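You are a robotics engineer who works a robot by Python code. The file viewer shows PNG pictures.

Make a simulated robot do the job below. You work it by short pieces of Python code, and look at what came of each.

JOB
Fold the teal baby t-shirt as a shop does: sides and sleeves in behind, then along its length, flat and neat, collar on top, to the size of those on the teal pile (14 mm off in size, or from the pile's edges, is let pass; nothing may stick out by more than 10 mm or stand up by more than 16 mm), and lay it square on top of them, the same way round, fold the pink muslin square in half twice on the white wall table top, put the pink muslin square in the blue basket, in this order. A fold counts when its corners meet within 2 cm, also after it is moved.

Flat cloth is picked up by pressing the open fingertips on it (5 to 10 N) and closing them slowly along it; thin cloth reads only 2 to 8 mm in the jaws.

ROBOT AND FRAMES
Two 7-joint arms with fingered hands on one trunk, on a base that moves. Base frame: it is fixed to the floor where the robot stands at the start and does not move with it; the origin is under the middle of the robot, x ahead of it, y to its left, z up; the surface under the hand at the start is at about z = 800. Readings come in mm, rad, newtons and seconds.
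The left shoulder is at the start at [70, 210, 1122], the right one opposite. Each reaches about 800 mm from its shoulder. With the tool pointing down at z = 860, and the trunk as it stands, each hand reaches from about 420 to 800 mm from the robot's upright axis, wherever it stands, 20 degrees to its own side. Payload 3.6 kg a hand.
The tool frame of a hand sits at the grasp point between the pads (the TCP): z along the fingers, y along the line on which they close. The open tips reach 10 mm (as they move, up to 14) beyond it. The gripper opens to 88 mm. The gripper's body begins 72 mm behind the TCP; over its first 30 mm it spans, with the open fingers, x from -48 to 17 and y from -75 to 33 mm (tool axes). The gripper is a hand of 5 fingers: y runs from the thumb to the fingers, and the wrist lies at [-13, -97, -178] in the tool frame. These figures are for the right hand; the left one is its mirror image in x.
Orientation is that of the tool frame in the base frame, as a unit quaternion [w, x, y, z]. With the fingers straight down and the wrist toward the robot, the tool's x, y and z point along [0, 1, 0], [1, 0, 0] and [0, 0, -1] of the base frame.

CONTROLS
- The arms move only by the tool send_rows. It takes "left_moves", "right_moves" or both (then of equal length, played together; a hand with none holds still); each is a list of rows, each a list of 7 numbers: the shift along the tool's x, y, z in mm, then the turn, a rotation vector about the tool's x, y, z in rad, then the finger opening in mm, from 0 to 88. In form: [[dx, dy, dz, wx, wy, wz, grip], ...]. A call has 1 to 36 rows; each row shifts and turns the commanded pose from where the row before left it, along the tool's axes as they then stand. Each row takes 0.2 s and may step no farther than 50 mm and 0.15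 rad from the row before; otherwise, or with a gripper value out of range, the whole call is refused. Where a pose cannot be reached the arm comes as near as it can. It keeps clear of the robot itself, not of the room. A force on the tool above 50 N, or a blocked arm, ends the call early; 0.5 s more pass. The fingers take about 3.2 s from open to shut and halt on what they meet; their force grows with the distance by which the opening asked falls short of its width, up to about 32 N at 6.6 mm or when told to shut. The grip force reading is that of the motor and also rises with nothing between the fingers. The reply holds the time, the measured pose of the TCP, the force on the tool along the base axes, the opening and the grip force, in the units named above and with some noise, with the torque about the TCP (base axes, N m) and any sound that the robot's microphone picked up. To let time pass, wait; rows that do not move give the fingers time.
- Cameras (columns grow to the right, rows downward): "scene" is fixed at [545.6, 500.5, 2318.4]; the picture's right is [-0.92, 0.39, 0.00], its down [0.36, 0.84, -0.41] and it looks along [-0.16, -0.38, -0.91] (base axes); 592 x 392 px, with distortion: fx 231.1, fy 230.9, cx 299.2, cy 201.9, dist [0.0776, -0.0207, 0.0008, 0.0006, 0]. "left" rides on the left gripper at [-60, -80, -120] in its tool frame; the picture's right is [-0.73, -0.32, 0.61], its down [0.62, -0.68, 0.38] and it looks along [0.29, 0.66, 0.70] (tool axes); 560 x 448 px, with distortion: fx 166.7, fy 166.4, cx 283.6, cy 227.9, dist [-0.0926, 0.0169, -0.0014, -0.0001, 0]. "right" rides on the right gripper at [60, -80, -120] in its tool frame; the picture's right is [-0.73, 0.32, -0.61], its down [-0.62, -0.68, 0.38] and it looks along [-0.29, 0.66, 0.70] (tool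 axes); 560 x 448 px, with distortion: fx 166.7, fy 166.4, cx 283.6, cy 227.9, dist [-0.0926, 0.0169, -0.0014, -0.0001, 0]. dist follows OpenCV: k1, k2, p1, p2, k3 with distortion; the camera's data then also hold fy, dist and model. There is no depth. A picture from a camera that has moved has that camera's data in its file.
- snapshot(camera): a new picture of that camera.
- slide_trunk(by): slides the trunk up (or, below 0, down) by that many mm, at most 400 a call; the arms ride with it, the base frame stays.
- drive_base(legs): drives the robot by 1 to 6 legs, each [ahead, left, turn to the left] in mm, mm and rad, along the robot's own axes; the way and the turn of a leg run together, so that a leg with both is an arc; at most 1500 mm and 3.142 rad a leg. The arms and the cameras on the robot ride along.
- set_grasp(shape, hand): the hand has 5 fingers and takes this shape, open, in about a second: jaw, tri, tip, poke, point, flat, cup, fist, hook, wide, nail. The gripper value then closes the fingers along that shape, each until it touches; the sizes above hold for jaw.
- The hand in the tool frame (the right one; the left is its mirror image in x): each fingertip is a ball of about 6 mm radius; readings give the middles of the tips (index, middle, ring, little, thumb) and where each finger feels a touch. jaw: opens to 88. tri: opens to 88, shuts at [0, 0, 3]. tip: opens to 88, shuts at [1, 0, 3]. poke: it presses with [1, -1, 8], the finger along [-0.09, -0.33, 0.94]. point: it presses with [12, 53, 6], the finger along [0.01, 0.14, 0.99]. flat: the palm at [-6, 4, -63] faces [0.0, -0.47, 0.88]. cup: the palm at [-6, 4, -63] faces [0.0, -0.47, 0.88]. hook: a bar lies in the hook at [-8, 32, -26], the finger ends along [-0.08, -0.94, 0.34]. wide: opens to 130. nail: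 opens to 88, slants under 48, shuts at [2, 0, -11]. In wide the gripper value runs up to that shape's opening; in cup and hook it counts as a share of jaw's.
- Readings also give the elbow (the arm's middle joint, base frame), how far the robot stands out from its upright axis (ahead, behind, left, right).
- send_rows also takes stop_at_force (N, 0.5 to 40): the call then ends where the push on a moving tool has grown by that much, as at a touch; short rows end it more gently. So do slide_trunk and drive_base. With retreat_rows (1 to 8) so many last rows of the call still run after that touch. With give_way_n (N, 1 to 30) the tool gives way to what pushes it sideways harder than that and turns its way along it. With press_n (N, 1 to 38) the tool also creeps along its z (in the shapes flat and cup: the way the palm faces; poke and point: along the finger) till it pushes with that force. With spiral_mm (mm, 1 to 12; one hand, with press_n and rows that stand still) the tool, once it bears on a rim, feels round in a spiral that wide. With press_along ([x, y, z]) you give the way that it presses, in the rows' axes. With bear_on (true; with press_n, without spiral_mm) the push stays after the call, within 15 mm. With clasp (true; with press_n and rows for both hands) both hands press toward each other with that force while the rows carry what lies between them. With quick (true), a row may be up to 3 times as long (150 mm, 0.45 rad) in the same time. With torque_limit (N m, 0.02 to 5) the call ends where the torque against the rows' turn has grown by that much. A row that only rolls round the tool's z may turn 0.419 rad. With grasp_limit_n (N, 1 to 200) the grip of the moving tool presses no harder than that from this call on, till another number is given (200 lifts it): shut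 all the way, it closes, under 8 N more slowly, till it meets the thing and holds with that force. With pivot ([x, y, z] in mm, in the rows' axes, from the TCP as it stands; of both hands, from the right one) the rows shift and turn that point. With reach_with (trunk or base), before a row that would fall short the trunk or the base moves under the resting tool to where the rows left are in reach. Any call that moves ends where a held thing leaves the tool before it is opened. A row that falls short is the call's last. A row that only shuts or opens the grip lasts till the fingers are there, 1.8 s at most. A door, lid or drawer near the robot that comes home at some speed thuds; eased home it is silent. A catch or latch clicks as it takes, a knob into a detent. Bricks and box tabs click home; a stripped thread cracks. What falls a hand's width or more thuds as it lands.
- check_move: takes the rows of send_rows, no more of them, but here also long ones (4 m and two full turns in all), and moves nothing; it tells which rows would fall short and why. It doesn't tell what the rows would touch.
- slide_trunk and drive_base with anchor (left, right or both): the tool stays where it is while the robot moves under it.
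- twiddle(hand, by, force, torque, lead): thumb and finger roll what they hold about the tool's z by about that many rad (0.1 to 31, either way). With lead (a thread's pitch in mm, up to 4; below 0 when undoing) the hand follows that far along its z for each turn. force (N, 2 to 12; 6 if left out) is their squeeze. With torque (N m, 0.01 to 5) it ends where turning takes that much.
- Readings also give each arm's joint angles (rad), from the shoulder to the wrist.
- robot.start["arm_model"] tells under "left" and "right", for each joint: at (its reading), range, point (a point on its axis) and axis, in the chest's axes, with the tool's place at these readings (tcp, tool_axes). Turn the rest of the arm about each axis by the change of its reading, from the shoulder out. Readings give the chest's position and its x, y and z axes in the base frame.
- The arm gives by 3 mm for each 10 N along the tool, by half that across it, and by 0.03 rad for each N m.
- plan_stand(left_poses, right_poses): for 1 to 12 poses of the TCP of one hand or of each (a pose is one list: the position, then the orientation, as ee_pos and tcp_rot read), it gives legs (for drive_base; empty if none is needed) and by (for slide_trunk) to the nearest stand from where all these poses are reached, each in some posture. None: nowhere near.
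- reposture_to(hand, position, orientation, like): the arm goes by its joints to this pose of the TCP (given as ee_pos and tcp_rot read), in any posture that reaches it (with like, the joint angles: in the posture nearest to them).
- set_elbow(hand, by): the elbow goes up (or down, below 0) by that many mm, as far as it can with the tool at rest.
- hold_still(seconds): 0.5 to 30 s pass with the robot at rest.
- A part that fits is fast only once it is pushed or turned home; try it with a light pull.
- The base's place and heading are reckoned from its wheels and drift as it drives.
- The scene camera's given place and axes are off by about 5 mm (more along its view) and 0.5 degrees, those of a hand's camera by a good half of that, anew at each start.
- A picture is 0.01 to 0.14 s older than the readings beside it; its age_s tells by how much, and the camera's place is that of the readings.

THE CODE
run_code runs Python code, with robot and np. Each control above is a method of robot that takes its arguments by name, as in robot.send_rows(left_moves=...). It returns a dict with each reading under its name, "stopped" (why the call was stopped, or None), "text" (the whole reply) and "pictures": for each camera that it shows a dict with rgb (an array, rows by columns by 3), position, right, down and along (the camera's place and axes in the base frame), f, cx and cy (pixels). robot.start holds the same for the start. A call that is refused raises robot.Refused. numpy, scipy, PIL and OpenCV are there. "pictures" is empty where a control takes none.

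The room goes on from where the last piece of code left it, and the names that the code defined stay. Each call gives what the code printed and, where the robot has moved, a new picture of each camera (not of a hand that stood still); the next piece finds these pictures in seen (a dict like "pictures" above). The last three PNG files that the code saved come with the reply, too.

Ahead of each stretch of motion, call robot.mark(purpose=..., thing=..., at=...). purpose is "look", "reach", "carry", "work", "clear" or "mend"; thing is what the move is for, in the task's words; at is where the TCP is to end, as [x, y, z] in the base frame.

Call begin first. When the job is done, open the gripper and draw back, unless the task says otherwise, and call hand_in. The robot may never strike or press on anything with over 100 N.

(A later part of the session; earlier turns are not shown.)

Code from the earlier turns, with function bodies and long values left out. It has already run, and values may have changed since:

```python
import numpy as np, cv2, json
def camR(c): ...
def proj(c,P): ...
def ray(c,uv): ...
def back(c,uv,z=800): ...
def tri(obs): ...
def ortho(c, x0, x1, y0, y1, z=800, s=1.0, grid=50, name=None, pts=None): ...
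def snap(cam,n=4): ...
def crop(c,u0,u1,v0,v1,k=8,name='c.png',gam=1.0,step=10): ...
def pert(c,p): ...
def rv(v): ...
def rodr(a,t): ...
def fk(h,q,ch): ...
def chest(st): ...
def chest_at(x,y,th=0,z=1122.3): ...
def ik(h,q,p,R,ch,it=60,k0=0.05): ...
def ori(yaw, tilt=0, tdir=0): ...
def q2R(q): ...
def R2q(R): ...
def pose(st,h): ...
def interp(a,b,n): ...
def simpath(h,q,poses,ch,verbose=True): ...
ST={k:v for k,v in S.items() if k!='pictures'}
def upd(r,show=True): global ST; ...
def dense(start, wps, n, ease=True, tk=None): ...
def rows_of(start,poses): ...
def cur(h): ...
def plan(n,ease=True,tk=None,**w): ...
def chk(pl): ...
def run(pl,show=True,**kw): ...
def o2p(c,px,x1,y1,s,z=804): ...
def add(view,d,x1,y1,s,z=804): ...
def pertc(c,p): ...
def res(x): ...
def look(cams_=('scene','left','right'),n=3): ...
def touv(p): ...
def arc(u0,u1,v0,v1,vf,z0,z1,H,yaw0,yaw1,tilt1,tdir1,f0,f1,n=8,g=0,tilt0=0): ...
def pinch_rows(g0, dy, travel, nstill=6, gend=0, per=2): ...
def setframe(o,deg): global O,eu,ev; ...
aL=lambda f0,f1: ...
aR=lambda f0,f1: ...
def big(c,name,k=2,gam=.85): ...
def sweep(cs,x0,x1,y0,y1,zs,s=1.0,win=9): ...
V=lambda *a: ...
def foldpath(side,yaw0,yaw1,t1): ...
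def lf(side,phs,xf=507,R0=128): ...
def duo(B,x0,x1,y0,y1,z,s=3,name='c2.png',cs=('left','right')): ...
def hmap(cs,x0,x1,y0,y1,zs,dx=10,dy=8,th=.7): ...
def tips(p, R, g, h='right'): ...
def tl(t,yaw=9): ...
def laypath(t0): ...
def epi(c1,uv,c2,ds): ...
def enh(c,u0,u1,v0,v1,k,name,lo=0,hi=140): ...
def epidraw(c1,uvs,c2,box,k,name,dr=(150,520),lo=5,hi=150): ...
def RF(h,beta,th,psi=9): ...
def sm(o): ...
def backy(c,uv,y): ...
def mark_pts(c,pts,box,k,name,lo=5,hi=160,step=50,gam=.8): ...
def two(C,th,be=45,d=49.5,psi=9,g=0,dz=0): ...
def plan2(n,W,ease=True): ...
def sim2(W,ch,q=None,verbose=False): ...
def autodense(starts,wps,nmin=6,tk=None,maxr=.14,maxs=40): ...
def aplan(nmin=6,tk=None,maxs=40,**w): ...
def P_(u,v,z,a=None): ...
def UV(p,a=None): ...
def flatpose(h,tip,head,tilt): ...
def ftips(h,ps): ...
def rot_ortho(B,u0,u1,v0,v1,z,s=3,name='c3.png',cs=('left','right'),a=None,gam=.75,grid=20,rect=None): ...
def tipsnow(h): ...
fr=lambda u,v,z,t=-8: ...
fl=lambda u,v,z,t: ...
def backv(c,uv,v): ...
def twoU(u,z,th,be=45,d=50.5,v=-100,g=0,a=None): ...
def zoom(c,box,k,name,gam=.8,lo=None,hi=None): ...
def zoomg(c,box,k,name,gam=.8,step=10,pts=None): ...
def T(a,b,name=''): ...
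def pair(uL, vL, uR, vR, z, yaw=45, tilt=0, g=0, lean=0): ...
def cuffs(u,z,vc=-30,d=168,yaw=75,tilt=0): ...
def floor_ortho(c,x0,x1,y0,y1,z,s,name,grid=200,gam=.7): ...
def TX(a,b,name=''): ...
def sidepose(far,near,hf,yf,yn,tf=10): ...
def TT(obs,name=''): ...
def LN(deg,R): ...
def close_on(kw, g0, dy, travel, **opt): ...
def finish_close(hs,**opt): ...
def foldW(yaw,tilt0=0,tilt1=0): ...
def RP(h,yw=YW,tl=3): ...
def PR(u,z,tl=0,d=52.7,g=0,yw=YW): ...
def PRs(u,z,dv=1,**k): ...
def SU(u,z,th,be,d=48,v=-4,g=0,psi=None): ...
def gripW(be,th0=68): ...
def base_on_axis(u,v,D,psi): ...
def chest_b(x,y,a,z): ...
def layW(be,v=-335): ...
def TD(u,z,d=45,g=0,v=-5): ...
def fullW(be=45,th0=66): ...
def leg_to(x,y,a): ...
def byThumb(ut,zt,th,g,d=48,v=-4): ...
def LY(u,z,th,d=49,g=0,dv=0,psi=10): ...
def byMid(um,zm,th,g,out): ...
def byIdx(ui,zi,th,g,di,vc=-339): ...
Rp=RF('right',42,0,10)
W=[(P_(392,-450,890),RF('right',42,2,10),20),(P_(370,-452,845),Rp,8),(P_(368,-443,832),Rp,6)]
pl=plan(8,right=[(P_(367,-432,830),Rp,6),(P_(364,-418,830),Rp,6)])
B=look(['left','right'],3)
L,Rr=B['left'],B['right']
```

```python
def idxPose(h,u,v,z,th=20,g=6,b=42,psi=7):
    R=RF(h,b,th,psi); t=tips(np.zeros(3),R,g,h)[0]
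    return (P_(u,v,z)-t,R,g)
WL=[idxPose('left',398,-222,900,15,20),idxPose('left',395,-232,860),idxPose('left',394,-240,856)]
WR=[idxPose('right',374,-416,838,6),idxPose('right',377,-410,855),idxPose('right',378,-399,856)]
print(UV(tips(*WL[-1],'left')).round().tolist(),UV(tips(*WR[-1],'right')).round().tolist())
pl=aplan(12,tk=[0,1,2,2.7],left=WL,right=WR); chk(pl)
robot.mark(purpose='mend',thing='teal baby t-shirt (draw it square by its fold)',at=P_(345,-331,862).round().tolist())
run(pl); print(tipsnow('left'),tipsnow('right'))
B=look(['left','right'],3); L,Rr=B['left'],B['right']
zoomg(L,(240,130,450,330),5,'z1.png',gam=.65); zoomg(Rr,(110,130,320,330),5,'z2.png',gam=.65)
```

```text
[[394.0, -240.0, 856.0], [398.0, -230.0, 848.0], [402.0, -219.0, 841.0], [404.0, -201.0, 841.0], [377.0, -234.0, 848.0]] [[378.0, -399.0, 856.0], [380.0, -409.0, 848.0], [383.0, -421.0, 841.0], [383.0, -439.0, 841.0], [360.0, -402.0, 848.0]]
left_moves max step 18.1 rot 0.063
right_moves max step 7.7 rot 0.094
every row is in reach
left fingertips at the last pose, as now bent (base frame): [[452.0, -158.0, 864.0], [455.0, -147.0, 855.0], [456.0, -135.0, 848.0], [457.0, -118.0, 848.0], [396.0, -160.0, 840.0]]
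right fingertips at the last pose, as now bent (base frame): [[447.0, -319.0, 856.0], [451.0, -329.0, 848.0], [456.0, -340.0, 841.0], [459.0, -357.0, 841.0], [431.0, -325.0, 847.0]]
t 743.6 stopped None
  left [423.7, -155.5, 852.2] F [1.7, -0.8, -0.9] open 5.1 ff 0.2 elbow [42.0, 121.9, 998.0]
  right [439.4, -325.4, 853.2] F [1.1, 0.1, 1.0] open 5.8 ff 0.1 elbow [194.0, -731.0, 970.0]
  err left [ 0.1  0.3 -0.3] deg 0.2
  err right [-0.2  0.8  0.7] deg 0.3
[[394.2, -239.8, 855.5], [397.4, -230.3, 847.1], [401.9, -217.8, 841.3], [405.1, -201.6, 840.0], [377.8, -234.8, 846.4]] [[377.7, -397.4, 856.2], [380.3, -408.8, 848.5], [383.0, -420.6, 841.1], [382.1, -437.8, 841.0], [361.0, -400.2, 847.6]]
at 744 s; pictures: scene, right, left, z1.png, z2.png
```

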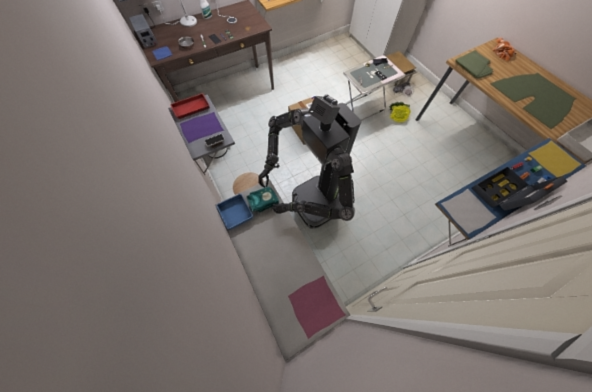

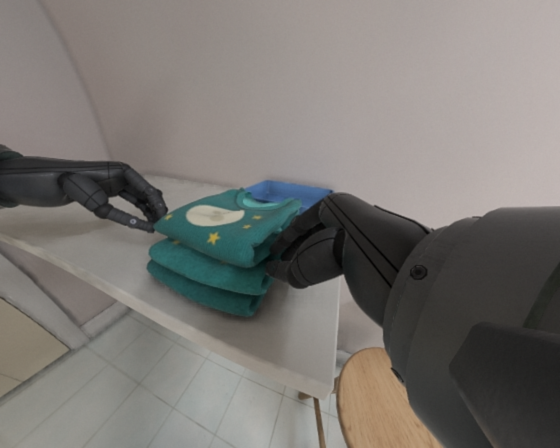

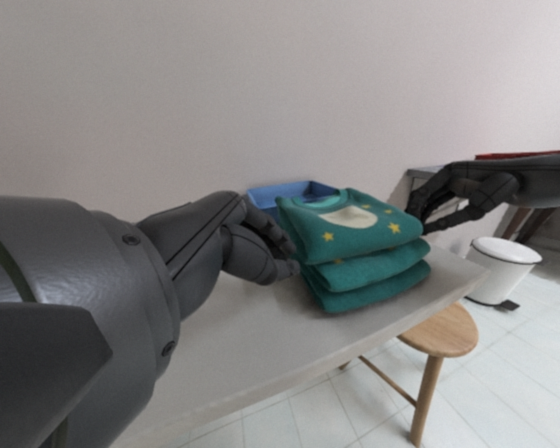

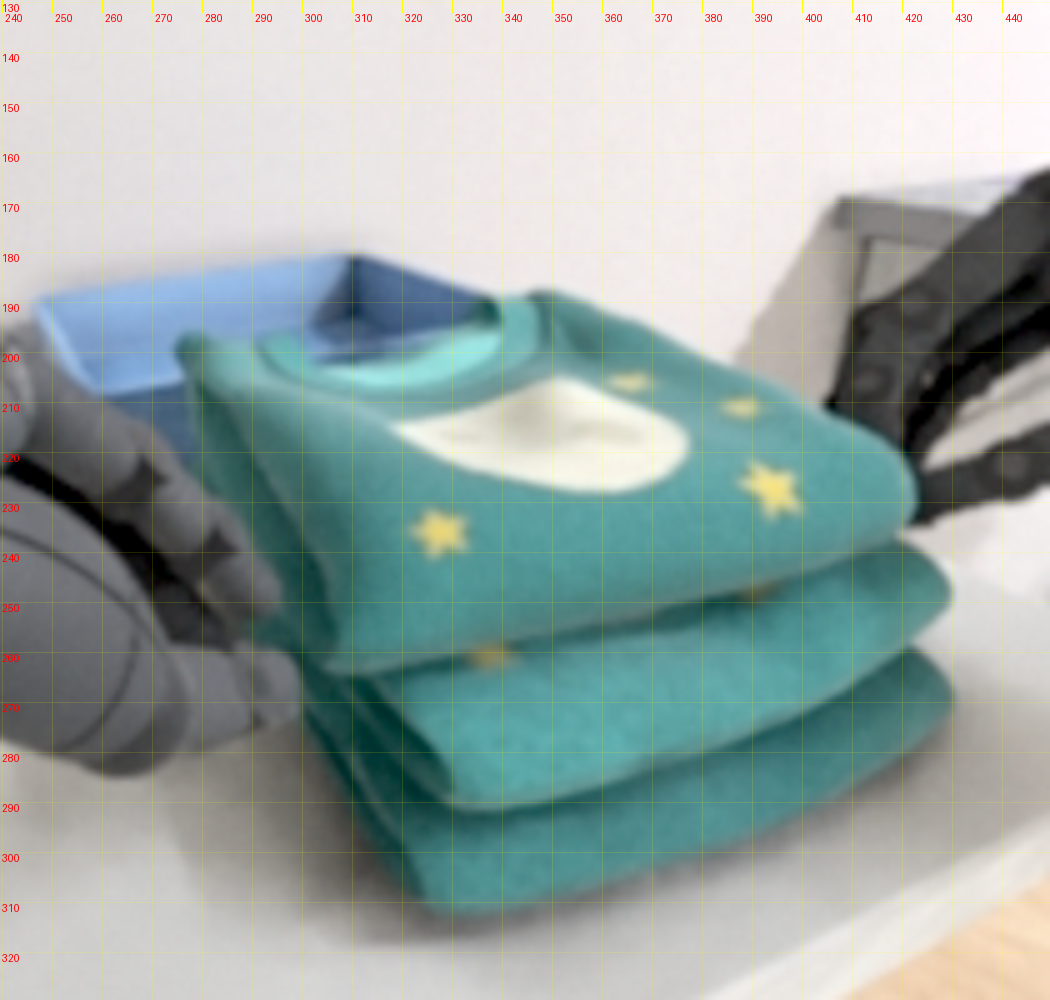

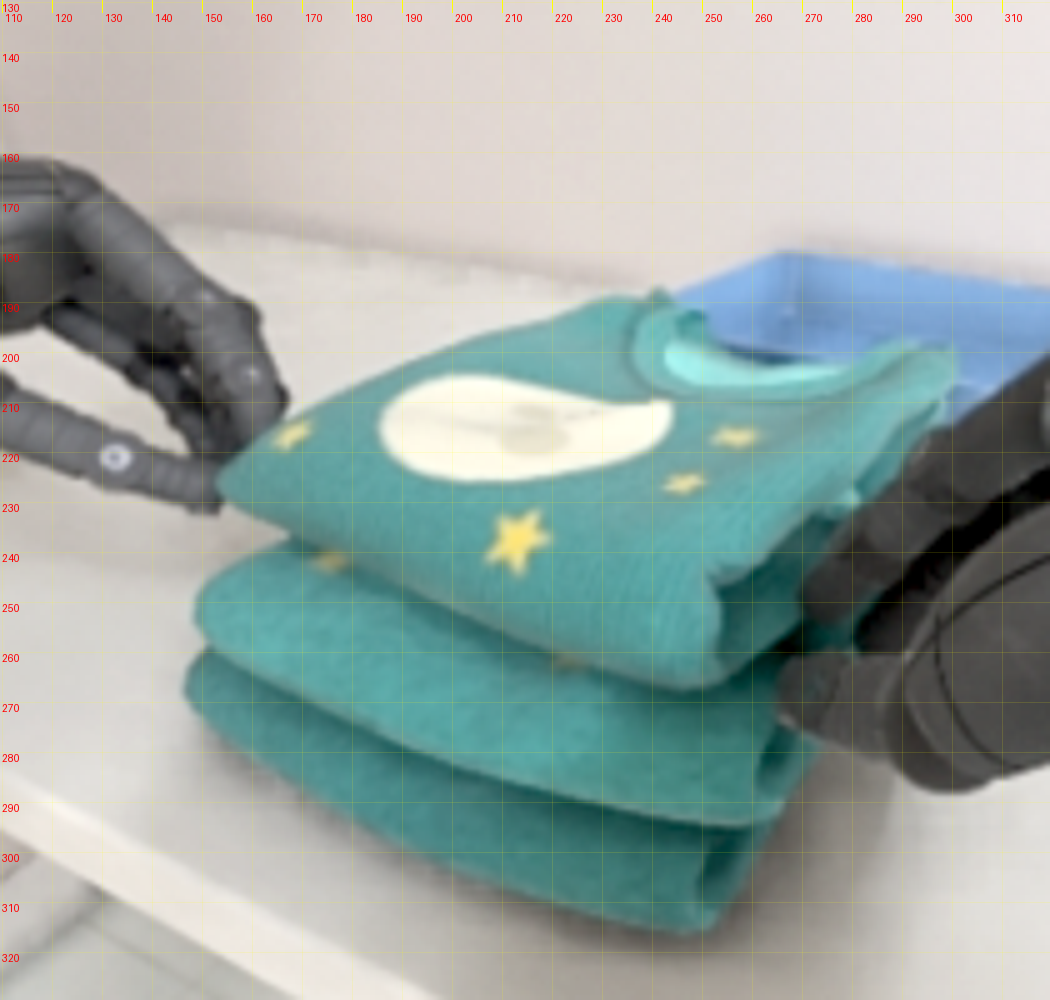

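```python
WL=[idxPose('left',393,-255,857.5),idxPose('left',386,-259,861),idxPose('left',374,-263,862)]
WR=[idxPose('right',377,-383,857.5),idxPose('right',372,-384,861),idxPose('right',364,-388,862)]
pl=plan(11,ease=False,tk=[0,4,7,11],left=WL,right=WR); run(pl); print(tipsnow('left'),tipsnow('right'))
B=look(['left','right'],3); L,Rr=B['left'],B['right']
zoomg(L,(240,130,450,330),5,'z1.png',gam=.65); zoomg(Rr,(110,130,320,330),5,'z2.png',gam=.65)
zoomg(snap('scene',4),(235,170,295,220),16,'z3.png')
```

```text
t 746.2 stopped None
  left [408.3, -181.9, 859.5] F [2.3, -1.0, -1.2] open 5.1 ff 0.0 elbow [40.0, 118.0, 991.0]
  right [423.9, -318.1, 857.8] F [1.4, 0.3, 1.3] open 6.8 ff 0.0 elbow [190.0, -730.0, 967.0]
  err left [-0.1  0.3  1. ] deg 0.3
  err right [ 0.1 -0.  -0.7] deg 0.4
[[374.0, -262.8, 862.7], [377.2, -253.4, 854.4], [381.8, -240.9, 848.5], [385.0, -224.7, 847.1], [357.6, -257.8, 853.8]] [[363.9, -387.3, 860.9], [366.5, -398.7, 853.1], [369.2, -410.4, 845.7], [368.2, -427.6, 845.4], [347.0, -390.7, 852.1]]
at 746 s; pictures: scene, right, left, z1.png, z2.png, z3.png
```

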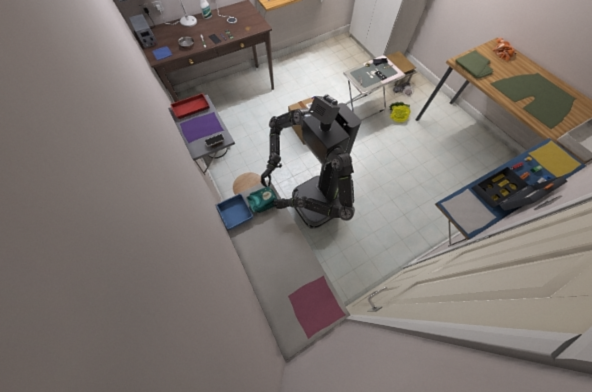

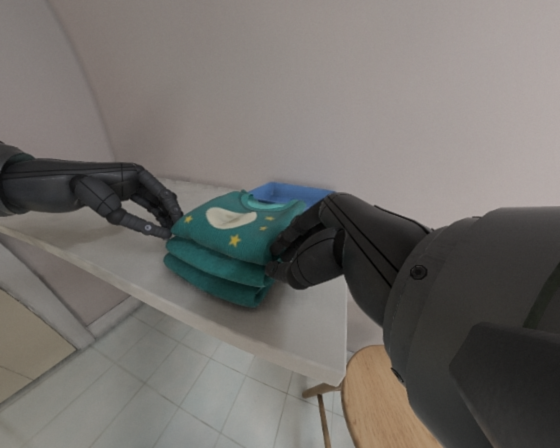

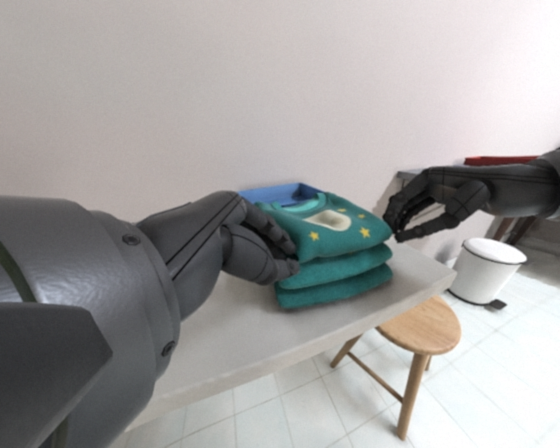

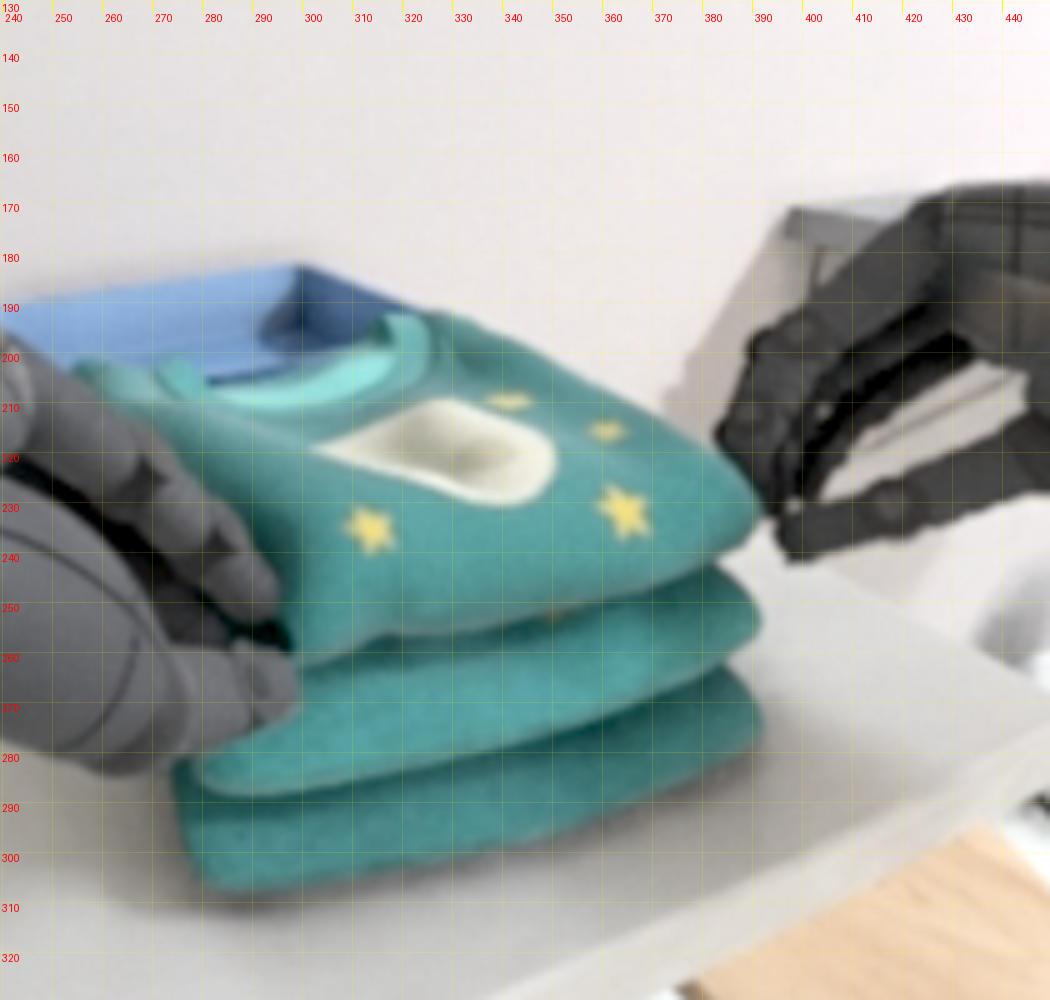

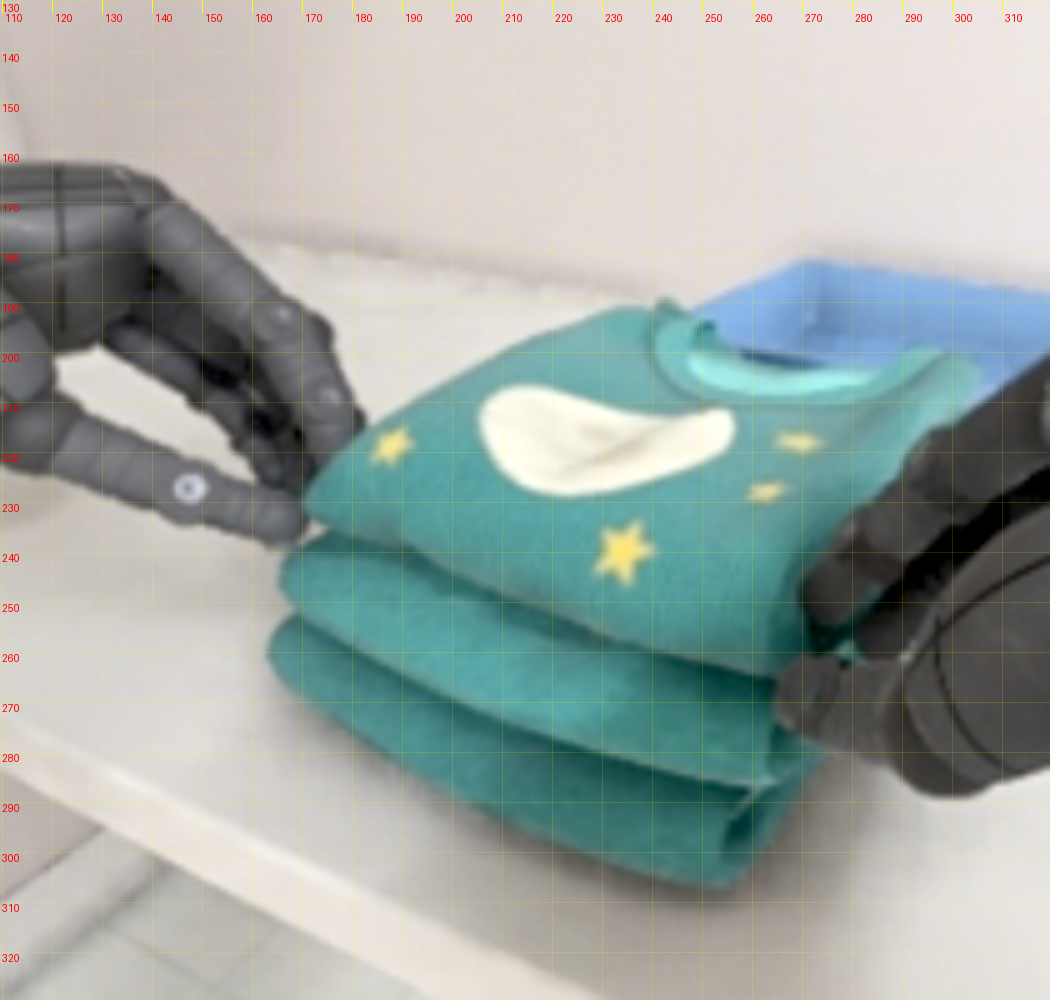

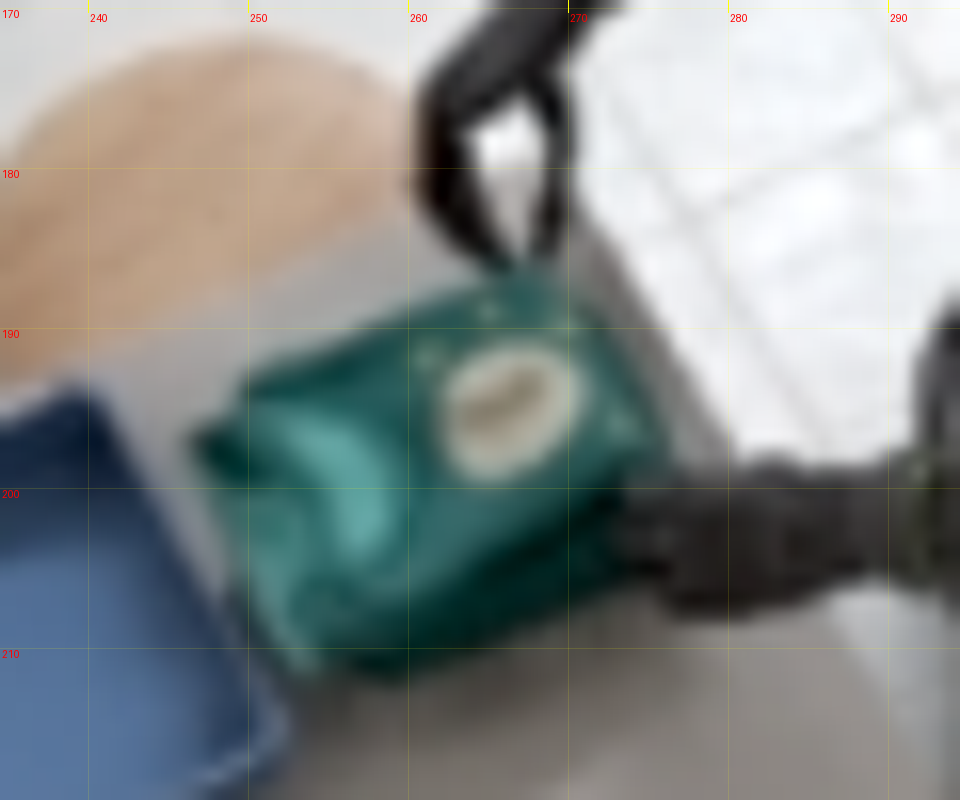

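```python
TT([(L,(341.5,210)),(Rr,(269,218))],'star was 419,-363')
TT([(L,(361,216)),(Rr,(262.7,228))],'small star was 387,-365')
TT([(L,(313.8,235.6)),(Rr,(187.7,218.6))],'BL star was 376,-274')
TT([(L,(364.3,232)),(Rr,(234.3,240))],'BR star was 361,-344')
TT([(L,(298,263)),(Rr,(170.5,231))],'top L corner was 372,-249')
TT([(L,(391.5,234)),(Rr,(263,263))],'top R corner was 355,-386')
TT([(L,(278,285)),(Rr,(165.5,245))],'mid L corner was 349,-262')
TT([(L,(392,254)),(Rr,(262,287))],'mid R corner was 345,-399')
TT([(L,(274,201.5)),(Rr,(251,194))],'neck L was 516,-304')
```

```text
star was 419,-363 [ 417. -362.  868.] [[-0.0, -0.1], [-0.0, 0.1]]
small star was 387,-365 [ 386. -365.  869.] [[-0.0, -0.1], [-0.0, 0.1]]
BL star was 376,-274 [ 367. -286.  874.] [[-0.1, -0.3], [-0.1, 0.2]]
BR star was 361,-344 [ 360. -345.  864.] [[-0.0, -0.0], [-0.0, 0.0]]
top L corner was 372,-249 [ 359. -264.  857.] [[-0.4, -1.7], [-0.5, 1.3]]
top R corner was 355,-386 [ 350. -380.  855.] [[0.6, 1.4], [0.5, -1.9]]
mid L corner was 349,-262 [ 364. -244.  832.] [[-0.0, -0.1], [-0.0, 0.1]]
mid R corner was 345,-399 [ 344. -381.  830.] [[0.7, 1.3], [0.5, -1.7]]
neck L was 516,-304 [ 509. -297.  867.] [[0.0, 0.1], [0.0, -0.1]]
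at 746 s; pictures: none, as the robot has not moved
```

```python
TT([(L,(392,276)),(Rr,(254,306))],'bottom R corner was 335,-389')
TT([(L,(280,305)),(Rr,(163,260))],'bottom L corner was 342,-257')
rot_ortho(B,310,460,-430,-220,[830,830],s=2.6,name='o.png')
rot_ortho(B,310,460,-430,-220,[810,810],s=2.6,name='o2.png')
print(ST['right_fingertips'],ST['text'][-900:])
```

```text
bottom R corner was 335,-389 [ 335. -376.  808.] [[-0.2, -0.3], [-0.1, 0.3]]
bottom L corner was 342,-257 [ 356. -242.  813.] [[-0.1, -0.3], [-0.1, 0.2]]
[[4.9, 8.6, 4.2], [-9.1, 9.2, 3.0], [-23.1, 10.0, 1.3], [-36.1, 10.2, -10.0], [-0.3, -10.0, 3.0]] .927, -0.983, 2.056, 0.03, -0.389, 1.6]
left_elbow: [40.0, 118.0, 991.0]
right_ee_pos: [423.9, -318.1, 857.8]
right_tcp_rot: [-0.159, 0.564, 0.728, 0.356]
right_contact_force: [1.4, 0.3, 1.3]
right_ft_torque: [-0.1, 0.15, 0.08]
right_opening: 6.8
right_finger_force: 0.0
right_shape: jaw
right_fingertips: [[4.9, 8.6, 4.2], [-9.1, 9.2, 3.0], [-23.1, 10.0, 1.3], [-36.1, 10.2, -10.0], [-0.3, -10.0, 3.0]]
right_joint angles: [0.356, 0.829, -1.005, 2.114, -0.195, -0.595, 1.759]
right_elbow: [190.0, -730.0, 967.0]
left joints allow a turn about the tool's z of: [5.411, -1.92]
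right joints allow a turn about the tool's z of: [0.873, -5.236]
trunk travel left (down, up): [-708.0, 232.0]
robot x, y, heading: [-45.1, -340.9, 0.173]
stands out: [510.0, 270.0, 520.0, 490.0]
chest position: [-42.0, -344.3, 1172.2]
chest axes: [[0.9847, 0.174, -0.0018], [-0.174, 0.9847, -0.0002], [0.0017, 0.0005, 1.0]]
at 746 s; pictures: o.png, o2.png
```

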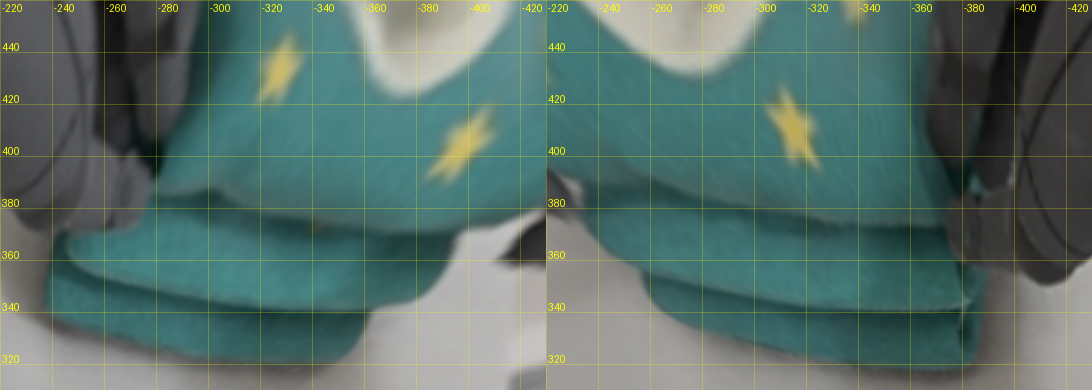

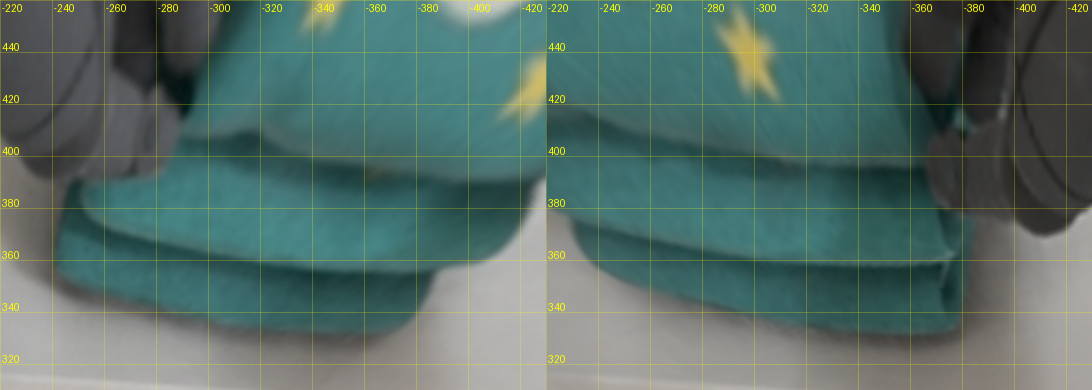

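```python
WL=[idxPose('left',376,-263,862,14,22,40,5),idxPose('left',379,-265,862,12,22,40,5)]
WR=[idxPose('right',368,-386,862,14,22,40,5),idxPose('right',371,-375,862,12,22,40,5)]
print(UV(tips(*WL[-1],'left')).round().tolist(),UV(tips(*WR[-1],'right')).round().tolist())
pl=plan(8,ease=False,tk=[0,1,2],left=WL,right=WR); run(pl); print(tipsnow('left'),tipsnow('right'))
B=look(['left','right'],3); L,Rr=B['left'],B['right']
zoomg(L,(240,170,440,320),5,'z1.png',gam=.6); zoomg(Rr,(120,170,320,320),5,'z2.png',gam=.6)
```

```text
[[379.0, -265.0, 862.0], [382.0, -255.0, 854.0], [385.0, -243.0, 847.0], [388.0, -226.0, 848.0], [346.0, -257.0, 853.0]] [[371.0, -375.0, 862.0], [372.0, -385.0, 854.0], [373.0, -398.0, 847.0], [372.0, -415.0, 848.0], [337.0, -376.0, 853.0]]
t 748.2 stopped None
  left [405.8, -183.8, 857.7] F [1.4, -1.3, -1.1] open 20.1 ff 0.1 elbow [63.0, 128.0, 1014.0]
  right [419.8, -305.5, 858.5] F [0.6, 0.1, 0.4] open 21.1 ff 0.1 elbow [210.0, -716.0, 968.0]
  err left [ 0.2 -0.2 -0.6] deg 0.5
  err right [ 0.1 -1.1  0.2] deg 0.7
[[378.9, -266.3, 861.8], [382.1, -254.8, 853.1], [384.7, -242.6, 846.8], [388.2, -226.1, 846.4], [347.1, -257.8, 851.9]] [[371.2, -375.1, 862.7], [371.4, -387.9, 853.9], [371.4, -398.6, 846.9], [372.2, -416.3, 847.7], [338.1, -376.6, 853.5]]
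at 748 s; pictures: scene, right, left, z1.png, z2.png
```

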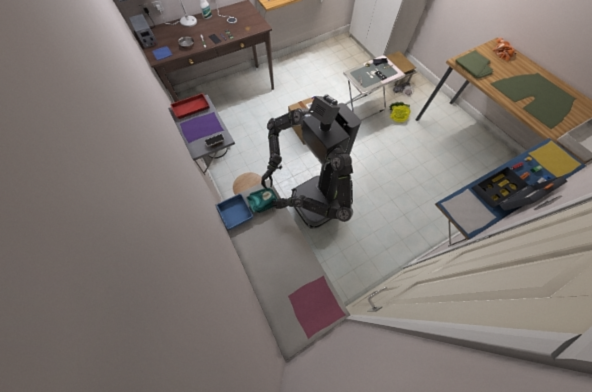

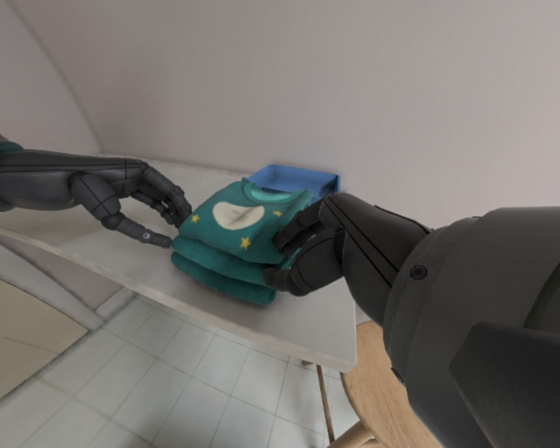

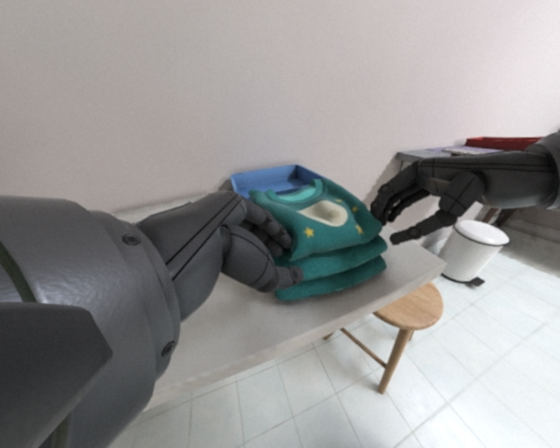

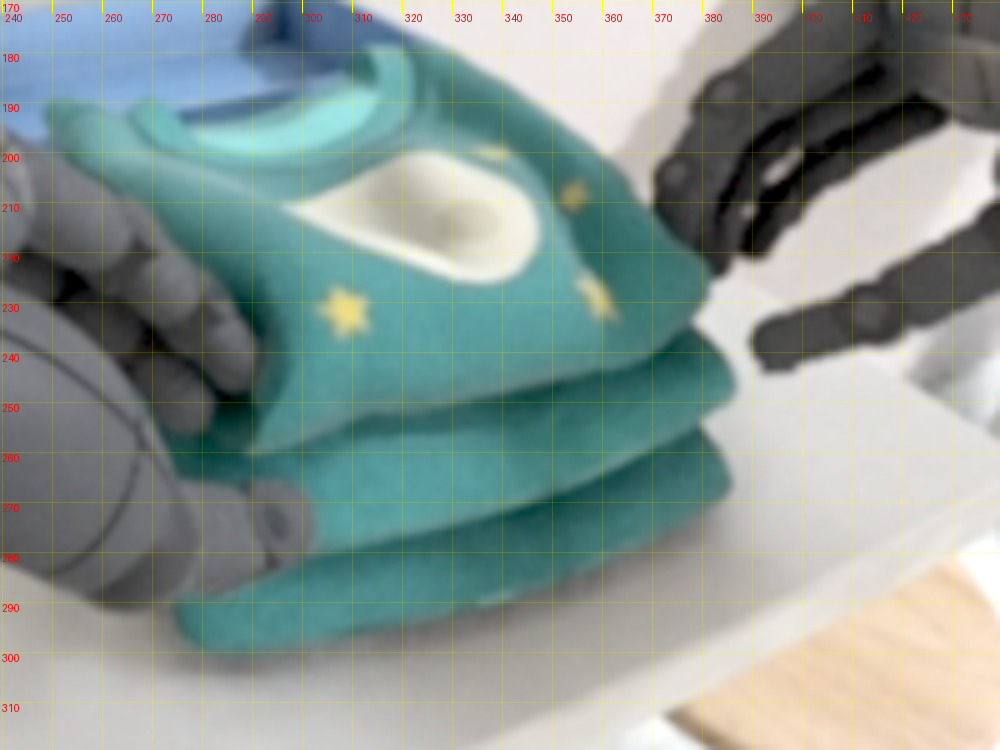

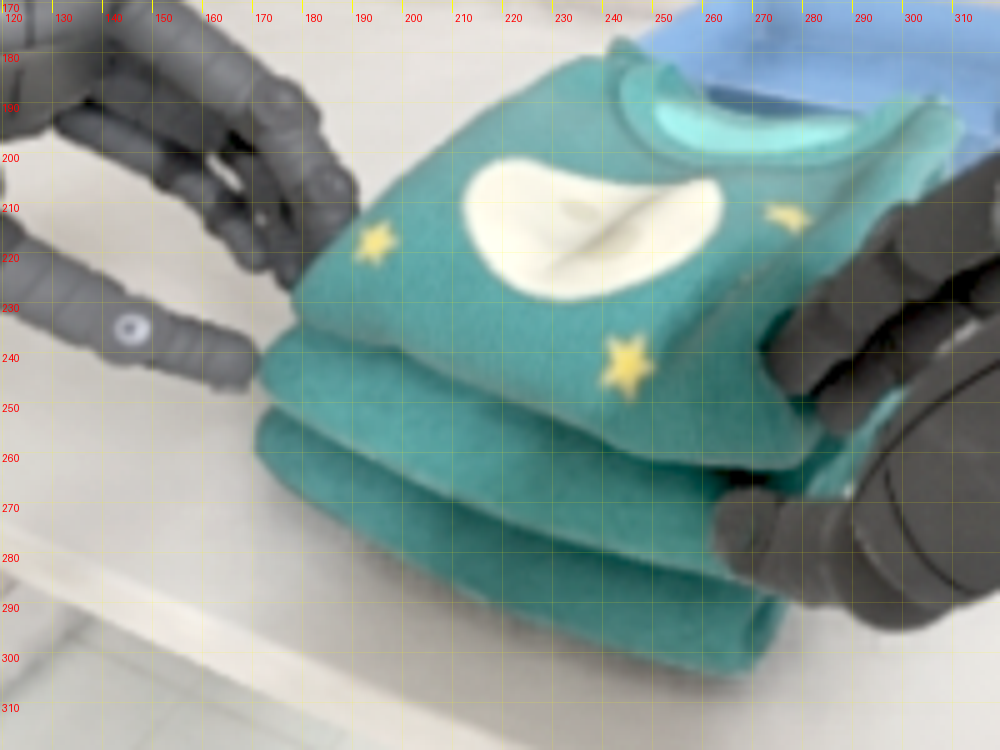

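```python
TT([(L,(289.5,260)),(Rr,(178,232))],'top L corner')
TT([(L,(381,227)),(Rr,(283,258))],'top R corner')
TT([(L,(308.4,232)),(Rr,(194.6,218))],'BL star')
TT([(L,(358.8,229)),(Rr,(245,242.5))],'BR star')
TT([(L,(386,247)),(Rr,(279,284))],'mid R corner?')
TT([(L,(385.5,266)),(Rr,(269,303))],'bottom R corner')
TT([(L,(277,295)),(Rr,(170.5,258))],'bottom L corner')
```

```text
top L corner [ 364. -260.  853.] [[-0.2, -0.6], [-0.2, 0.5]]
top R corner [ 361. -382.  851.] [[-0.1, -0.3], [-0.1, 0.4]]
BL star [ 369. -284.  874.] [[-0.0, -0.1], [-0.0, 0.1]]
BR star [ 361. -343.  862.] [[-0.1, -0.2], [-0.1, 0.2]]
mid R corner? [ 347. -383.  829.] [[0.0, 0.0], [0.0, -0.0]]
bottom R corner [ 336. -376.  810.] [[0.0, 0.0], [0.0, -0.0]]
bottom L corner [ 357. -242.  815.] [[0.3, 0.9], [0.4, -0.7]]
at 748 s; pictures: none, as the robot has not moved
```

```python
WL=[idxPose('left',378,-271,861,12,18,40,5),idxPose('left',373,-272,860.5,10,0,40,5)]
WR=[idxPose('right',370,-373,861.5,12,18,40,5),idxPose('right',367,-372.5,860.5,10,0,40,5)]
pl=plan(7,ease=False,tk=[0,2.5,7],left=WL,right=WR)
for h in pl: pl[h]=pl[h]+[pl[h][-1]]*3
run(pl,grasp_limit_n=10); finish_close(['left','right'],grasp_limit_n=10); print(tipsnow('left'),tipsnow('right'))
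B=look(['left','right'],3); L,Rr=B['left'],B['right']
zoomg(L,(240,170,440,320),5,'z1.png',gam=.6); zoomg(Rr,(120,170,320,320),5,'z2.png',gam=.6)
```

```text
t 750.9 stopped None
  left [411.5, -190.7, 859.6] F [1.6, -0.6, -0.5] open 4.1 ff 9.6 elbow [77.0, 125.0, 1017.0]
  right [425.6, -300.9, 859.6] F [1.0, 0.0, 1.9] open 3.7 ff 10.2 elbow [219.0, -711.0, 971.0]
  err left [-0.2 -0.   0.4] deg 0.2
  err right [-0.4  0.9  0.4] deg 0.3
[[374.3, -272.4, 861.9], [373.5, -260.5, 854.1], [374.9, -247.4, 844.4], [378.7, -232.5, 845.4], [366.7, -264.4, 858.8]] [[367.7, -371.3, 862.9], [367.0, -382.3, 852.8], [362.9, -394.5, 845.0], [363.4, -411.2, 845.5], [356.7, -375.5, 857.2]]
at 751 s; pictures: scene, right, left, z1.png, z2.png
```

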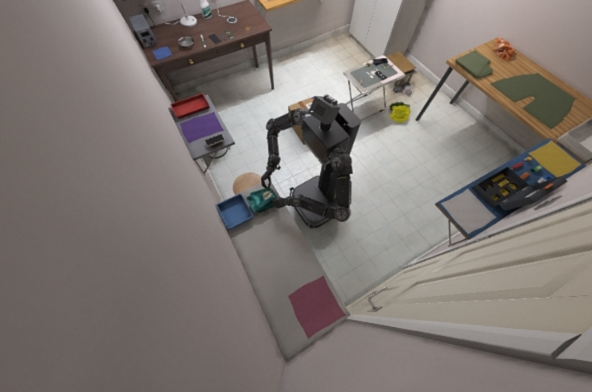

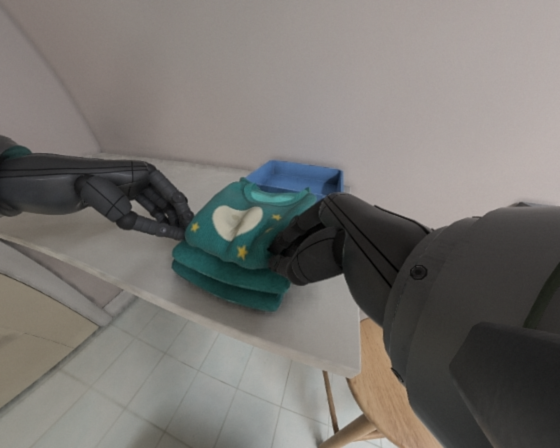

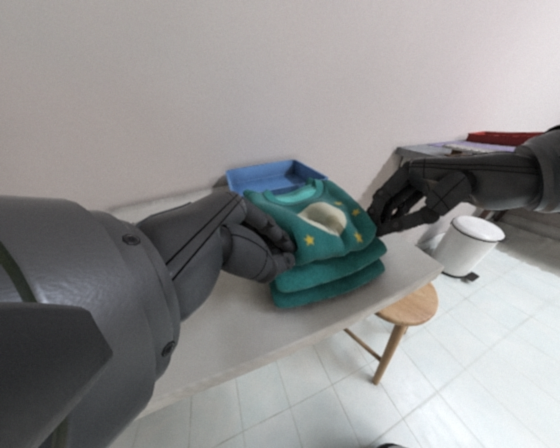

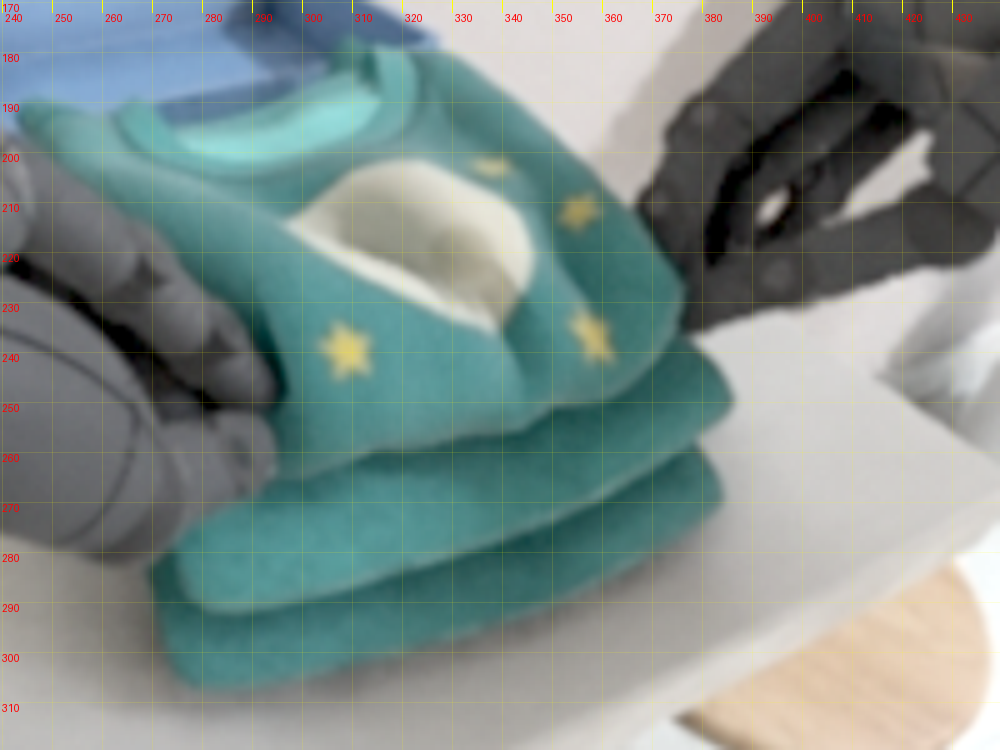

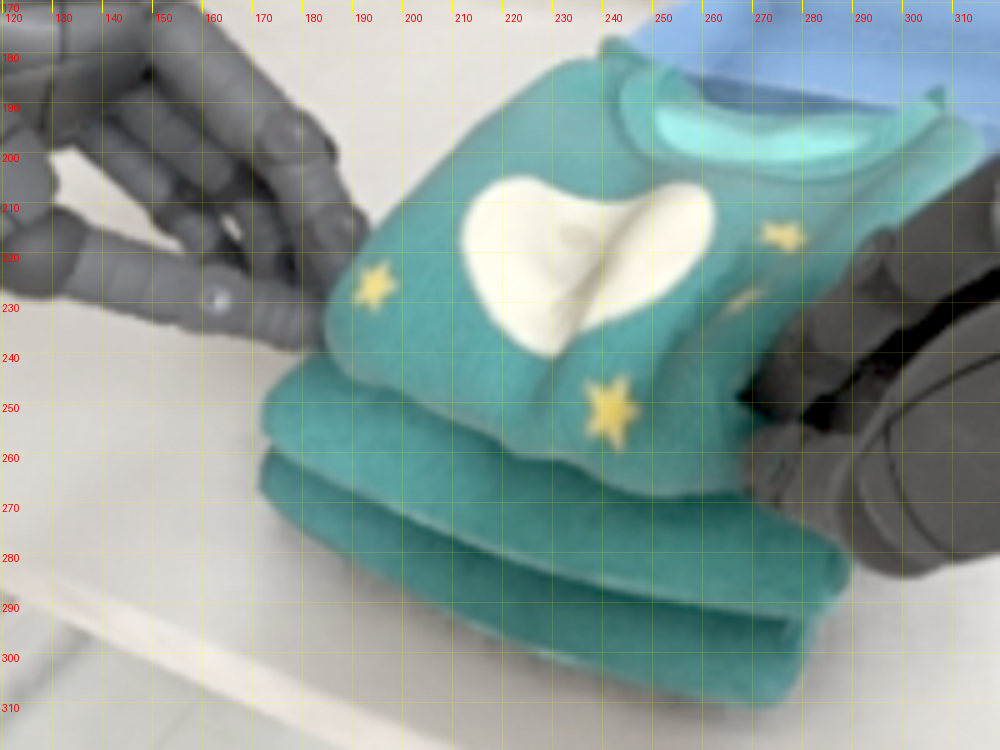

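```python
def both(uL,vL,uR,vR,z,th=10,g=0,psi=4):
    return {'left':(P_(uL,vL,z),RF('left',40,th,psi),g),'right':(P_(uR,vR,z),RF('right',40,th,psi),g)}
print(UV(cur('left')[0]),UV(cur('right')[0]))
W=[both(366,-259,357,-379,874,14),both(358,-253,345,-377,882,20),both(350,-249,333.5,-375,873,25,psi=3.5)]
pl=plan2(11,W); chk(pl); run(pl)
B=look(['left','right','scene'],3); L,Rr=B['left'],B['right']
zoomg(L,(240,170,440,320),5,'z1.png',gam=.6); zoomg(Rr,(120,170,320,320),5,'z2.png',gam=.6);zoomg(B['scene'],(235,170,295,220),16,'z3.png')
```

```text
[ 367.6 -265.7  859.6] [ 360.4 -376.6  859.6]
left_moves max step 6.2 rot 0.046
right_moves max step 7.2 rot 0.046
every row is in reach
left fingertips at the last pose, as now bent (base frame): [[399.0, -183.0, 877.0], [399.0, -172.0, 868.0], [400.0, -159.0, 860.0], [400.0, -143.0, 860.0], [390.0, -177.0, 871.0]]
right fingertips at the last pose, as now bent (base frame): [[405.0, -298.0, 877.0], [408.0, -310.0, 869.0], [408.0, -322.0, 860.0], [411.0, -338.0, 860.0], [396.0, -304.0, 870.0]]
t 753.6 stopped None
  left [391.5, -177.8, 873.0] F [2.2, -1.5, -0.6] open 1.4 ff 10.7 elbow [21.0, 124.0, 995.0]
  right [399.3, -304.5, 873.4] F [0.9, 0.7, 1.2] open 0.3 ff 10.4 elbow [177.0, -717.0, 948.0]
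  err left [ 0.4 -0.2  0. ] deg 0.2
  err right [ 0.4 -0.   0.4] deg 0.3
at 754 s; pictures: scene, right, left, z1.png, z2.png, z3.png
```

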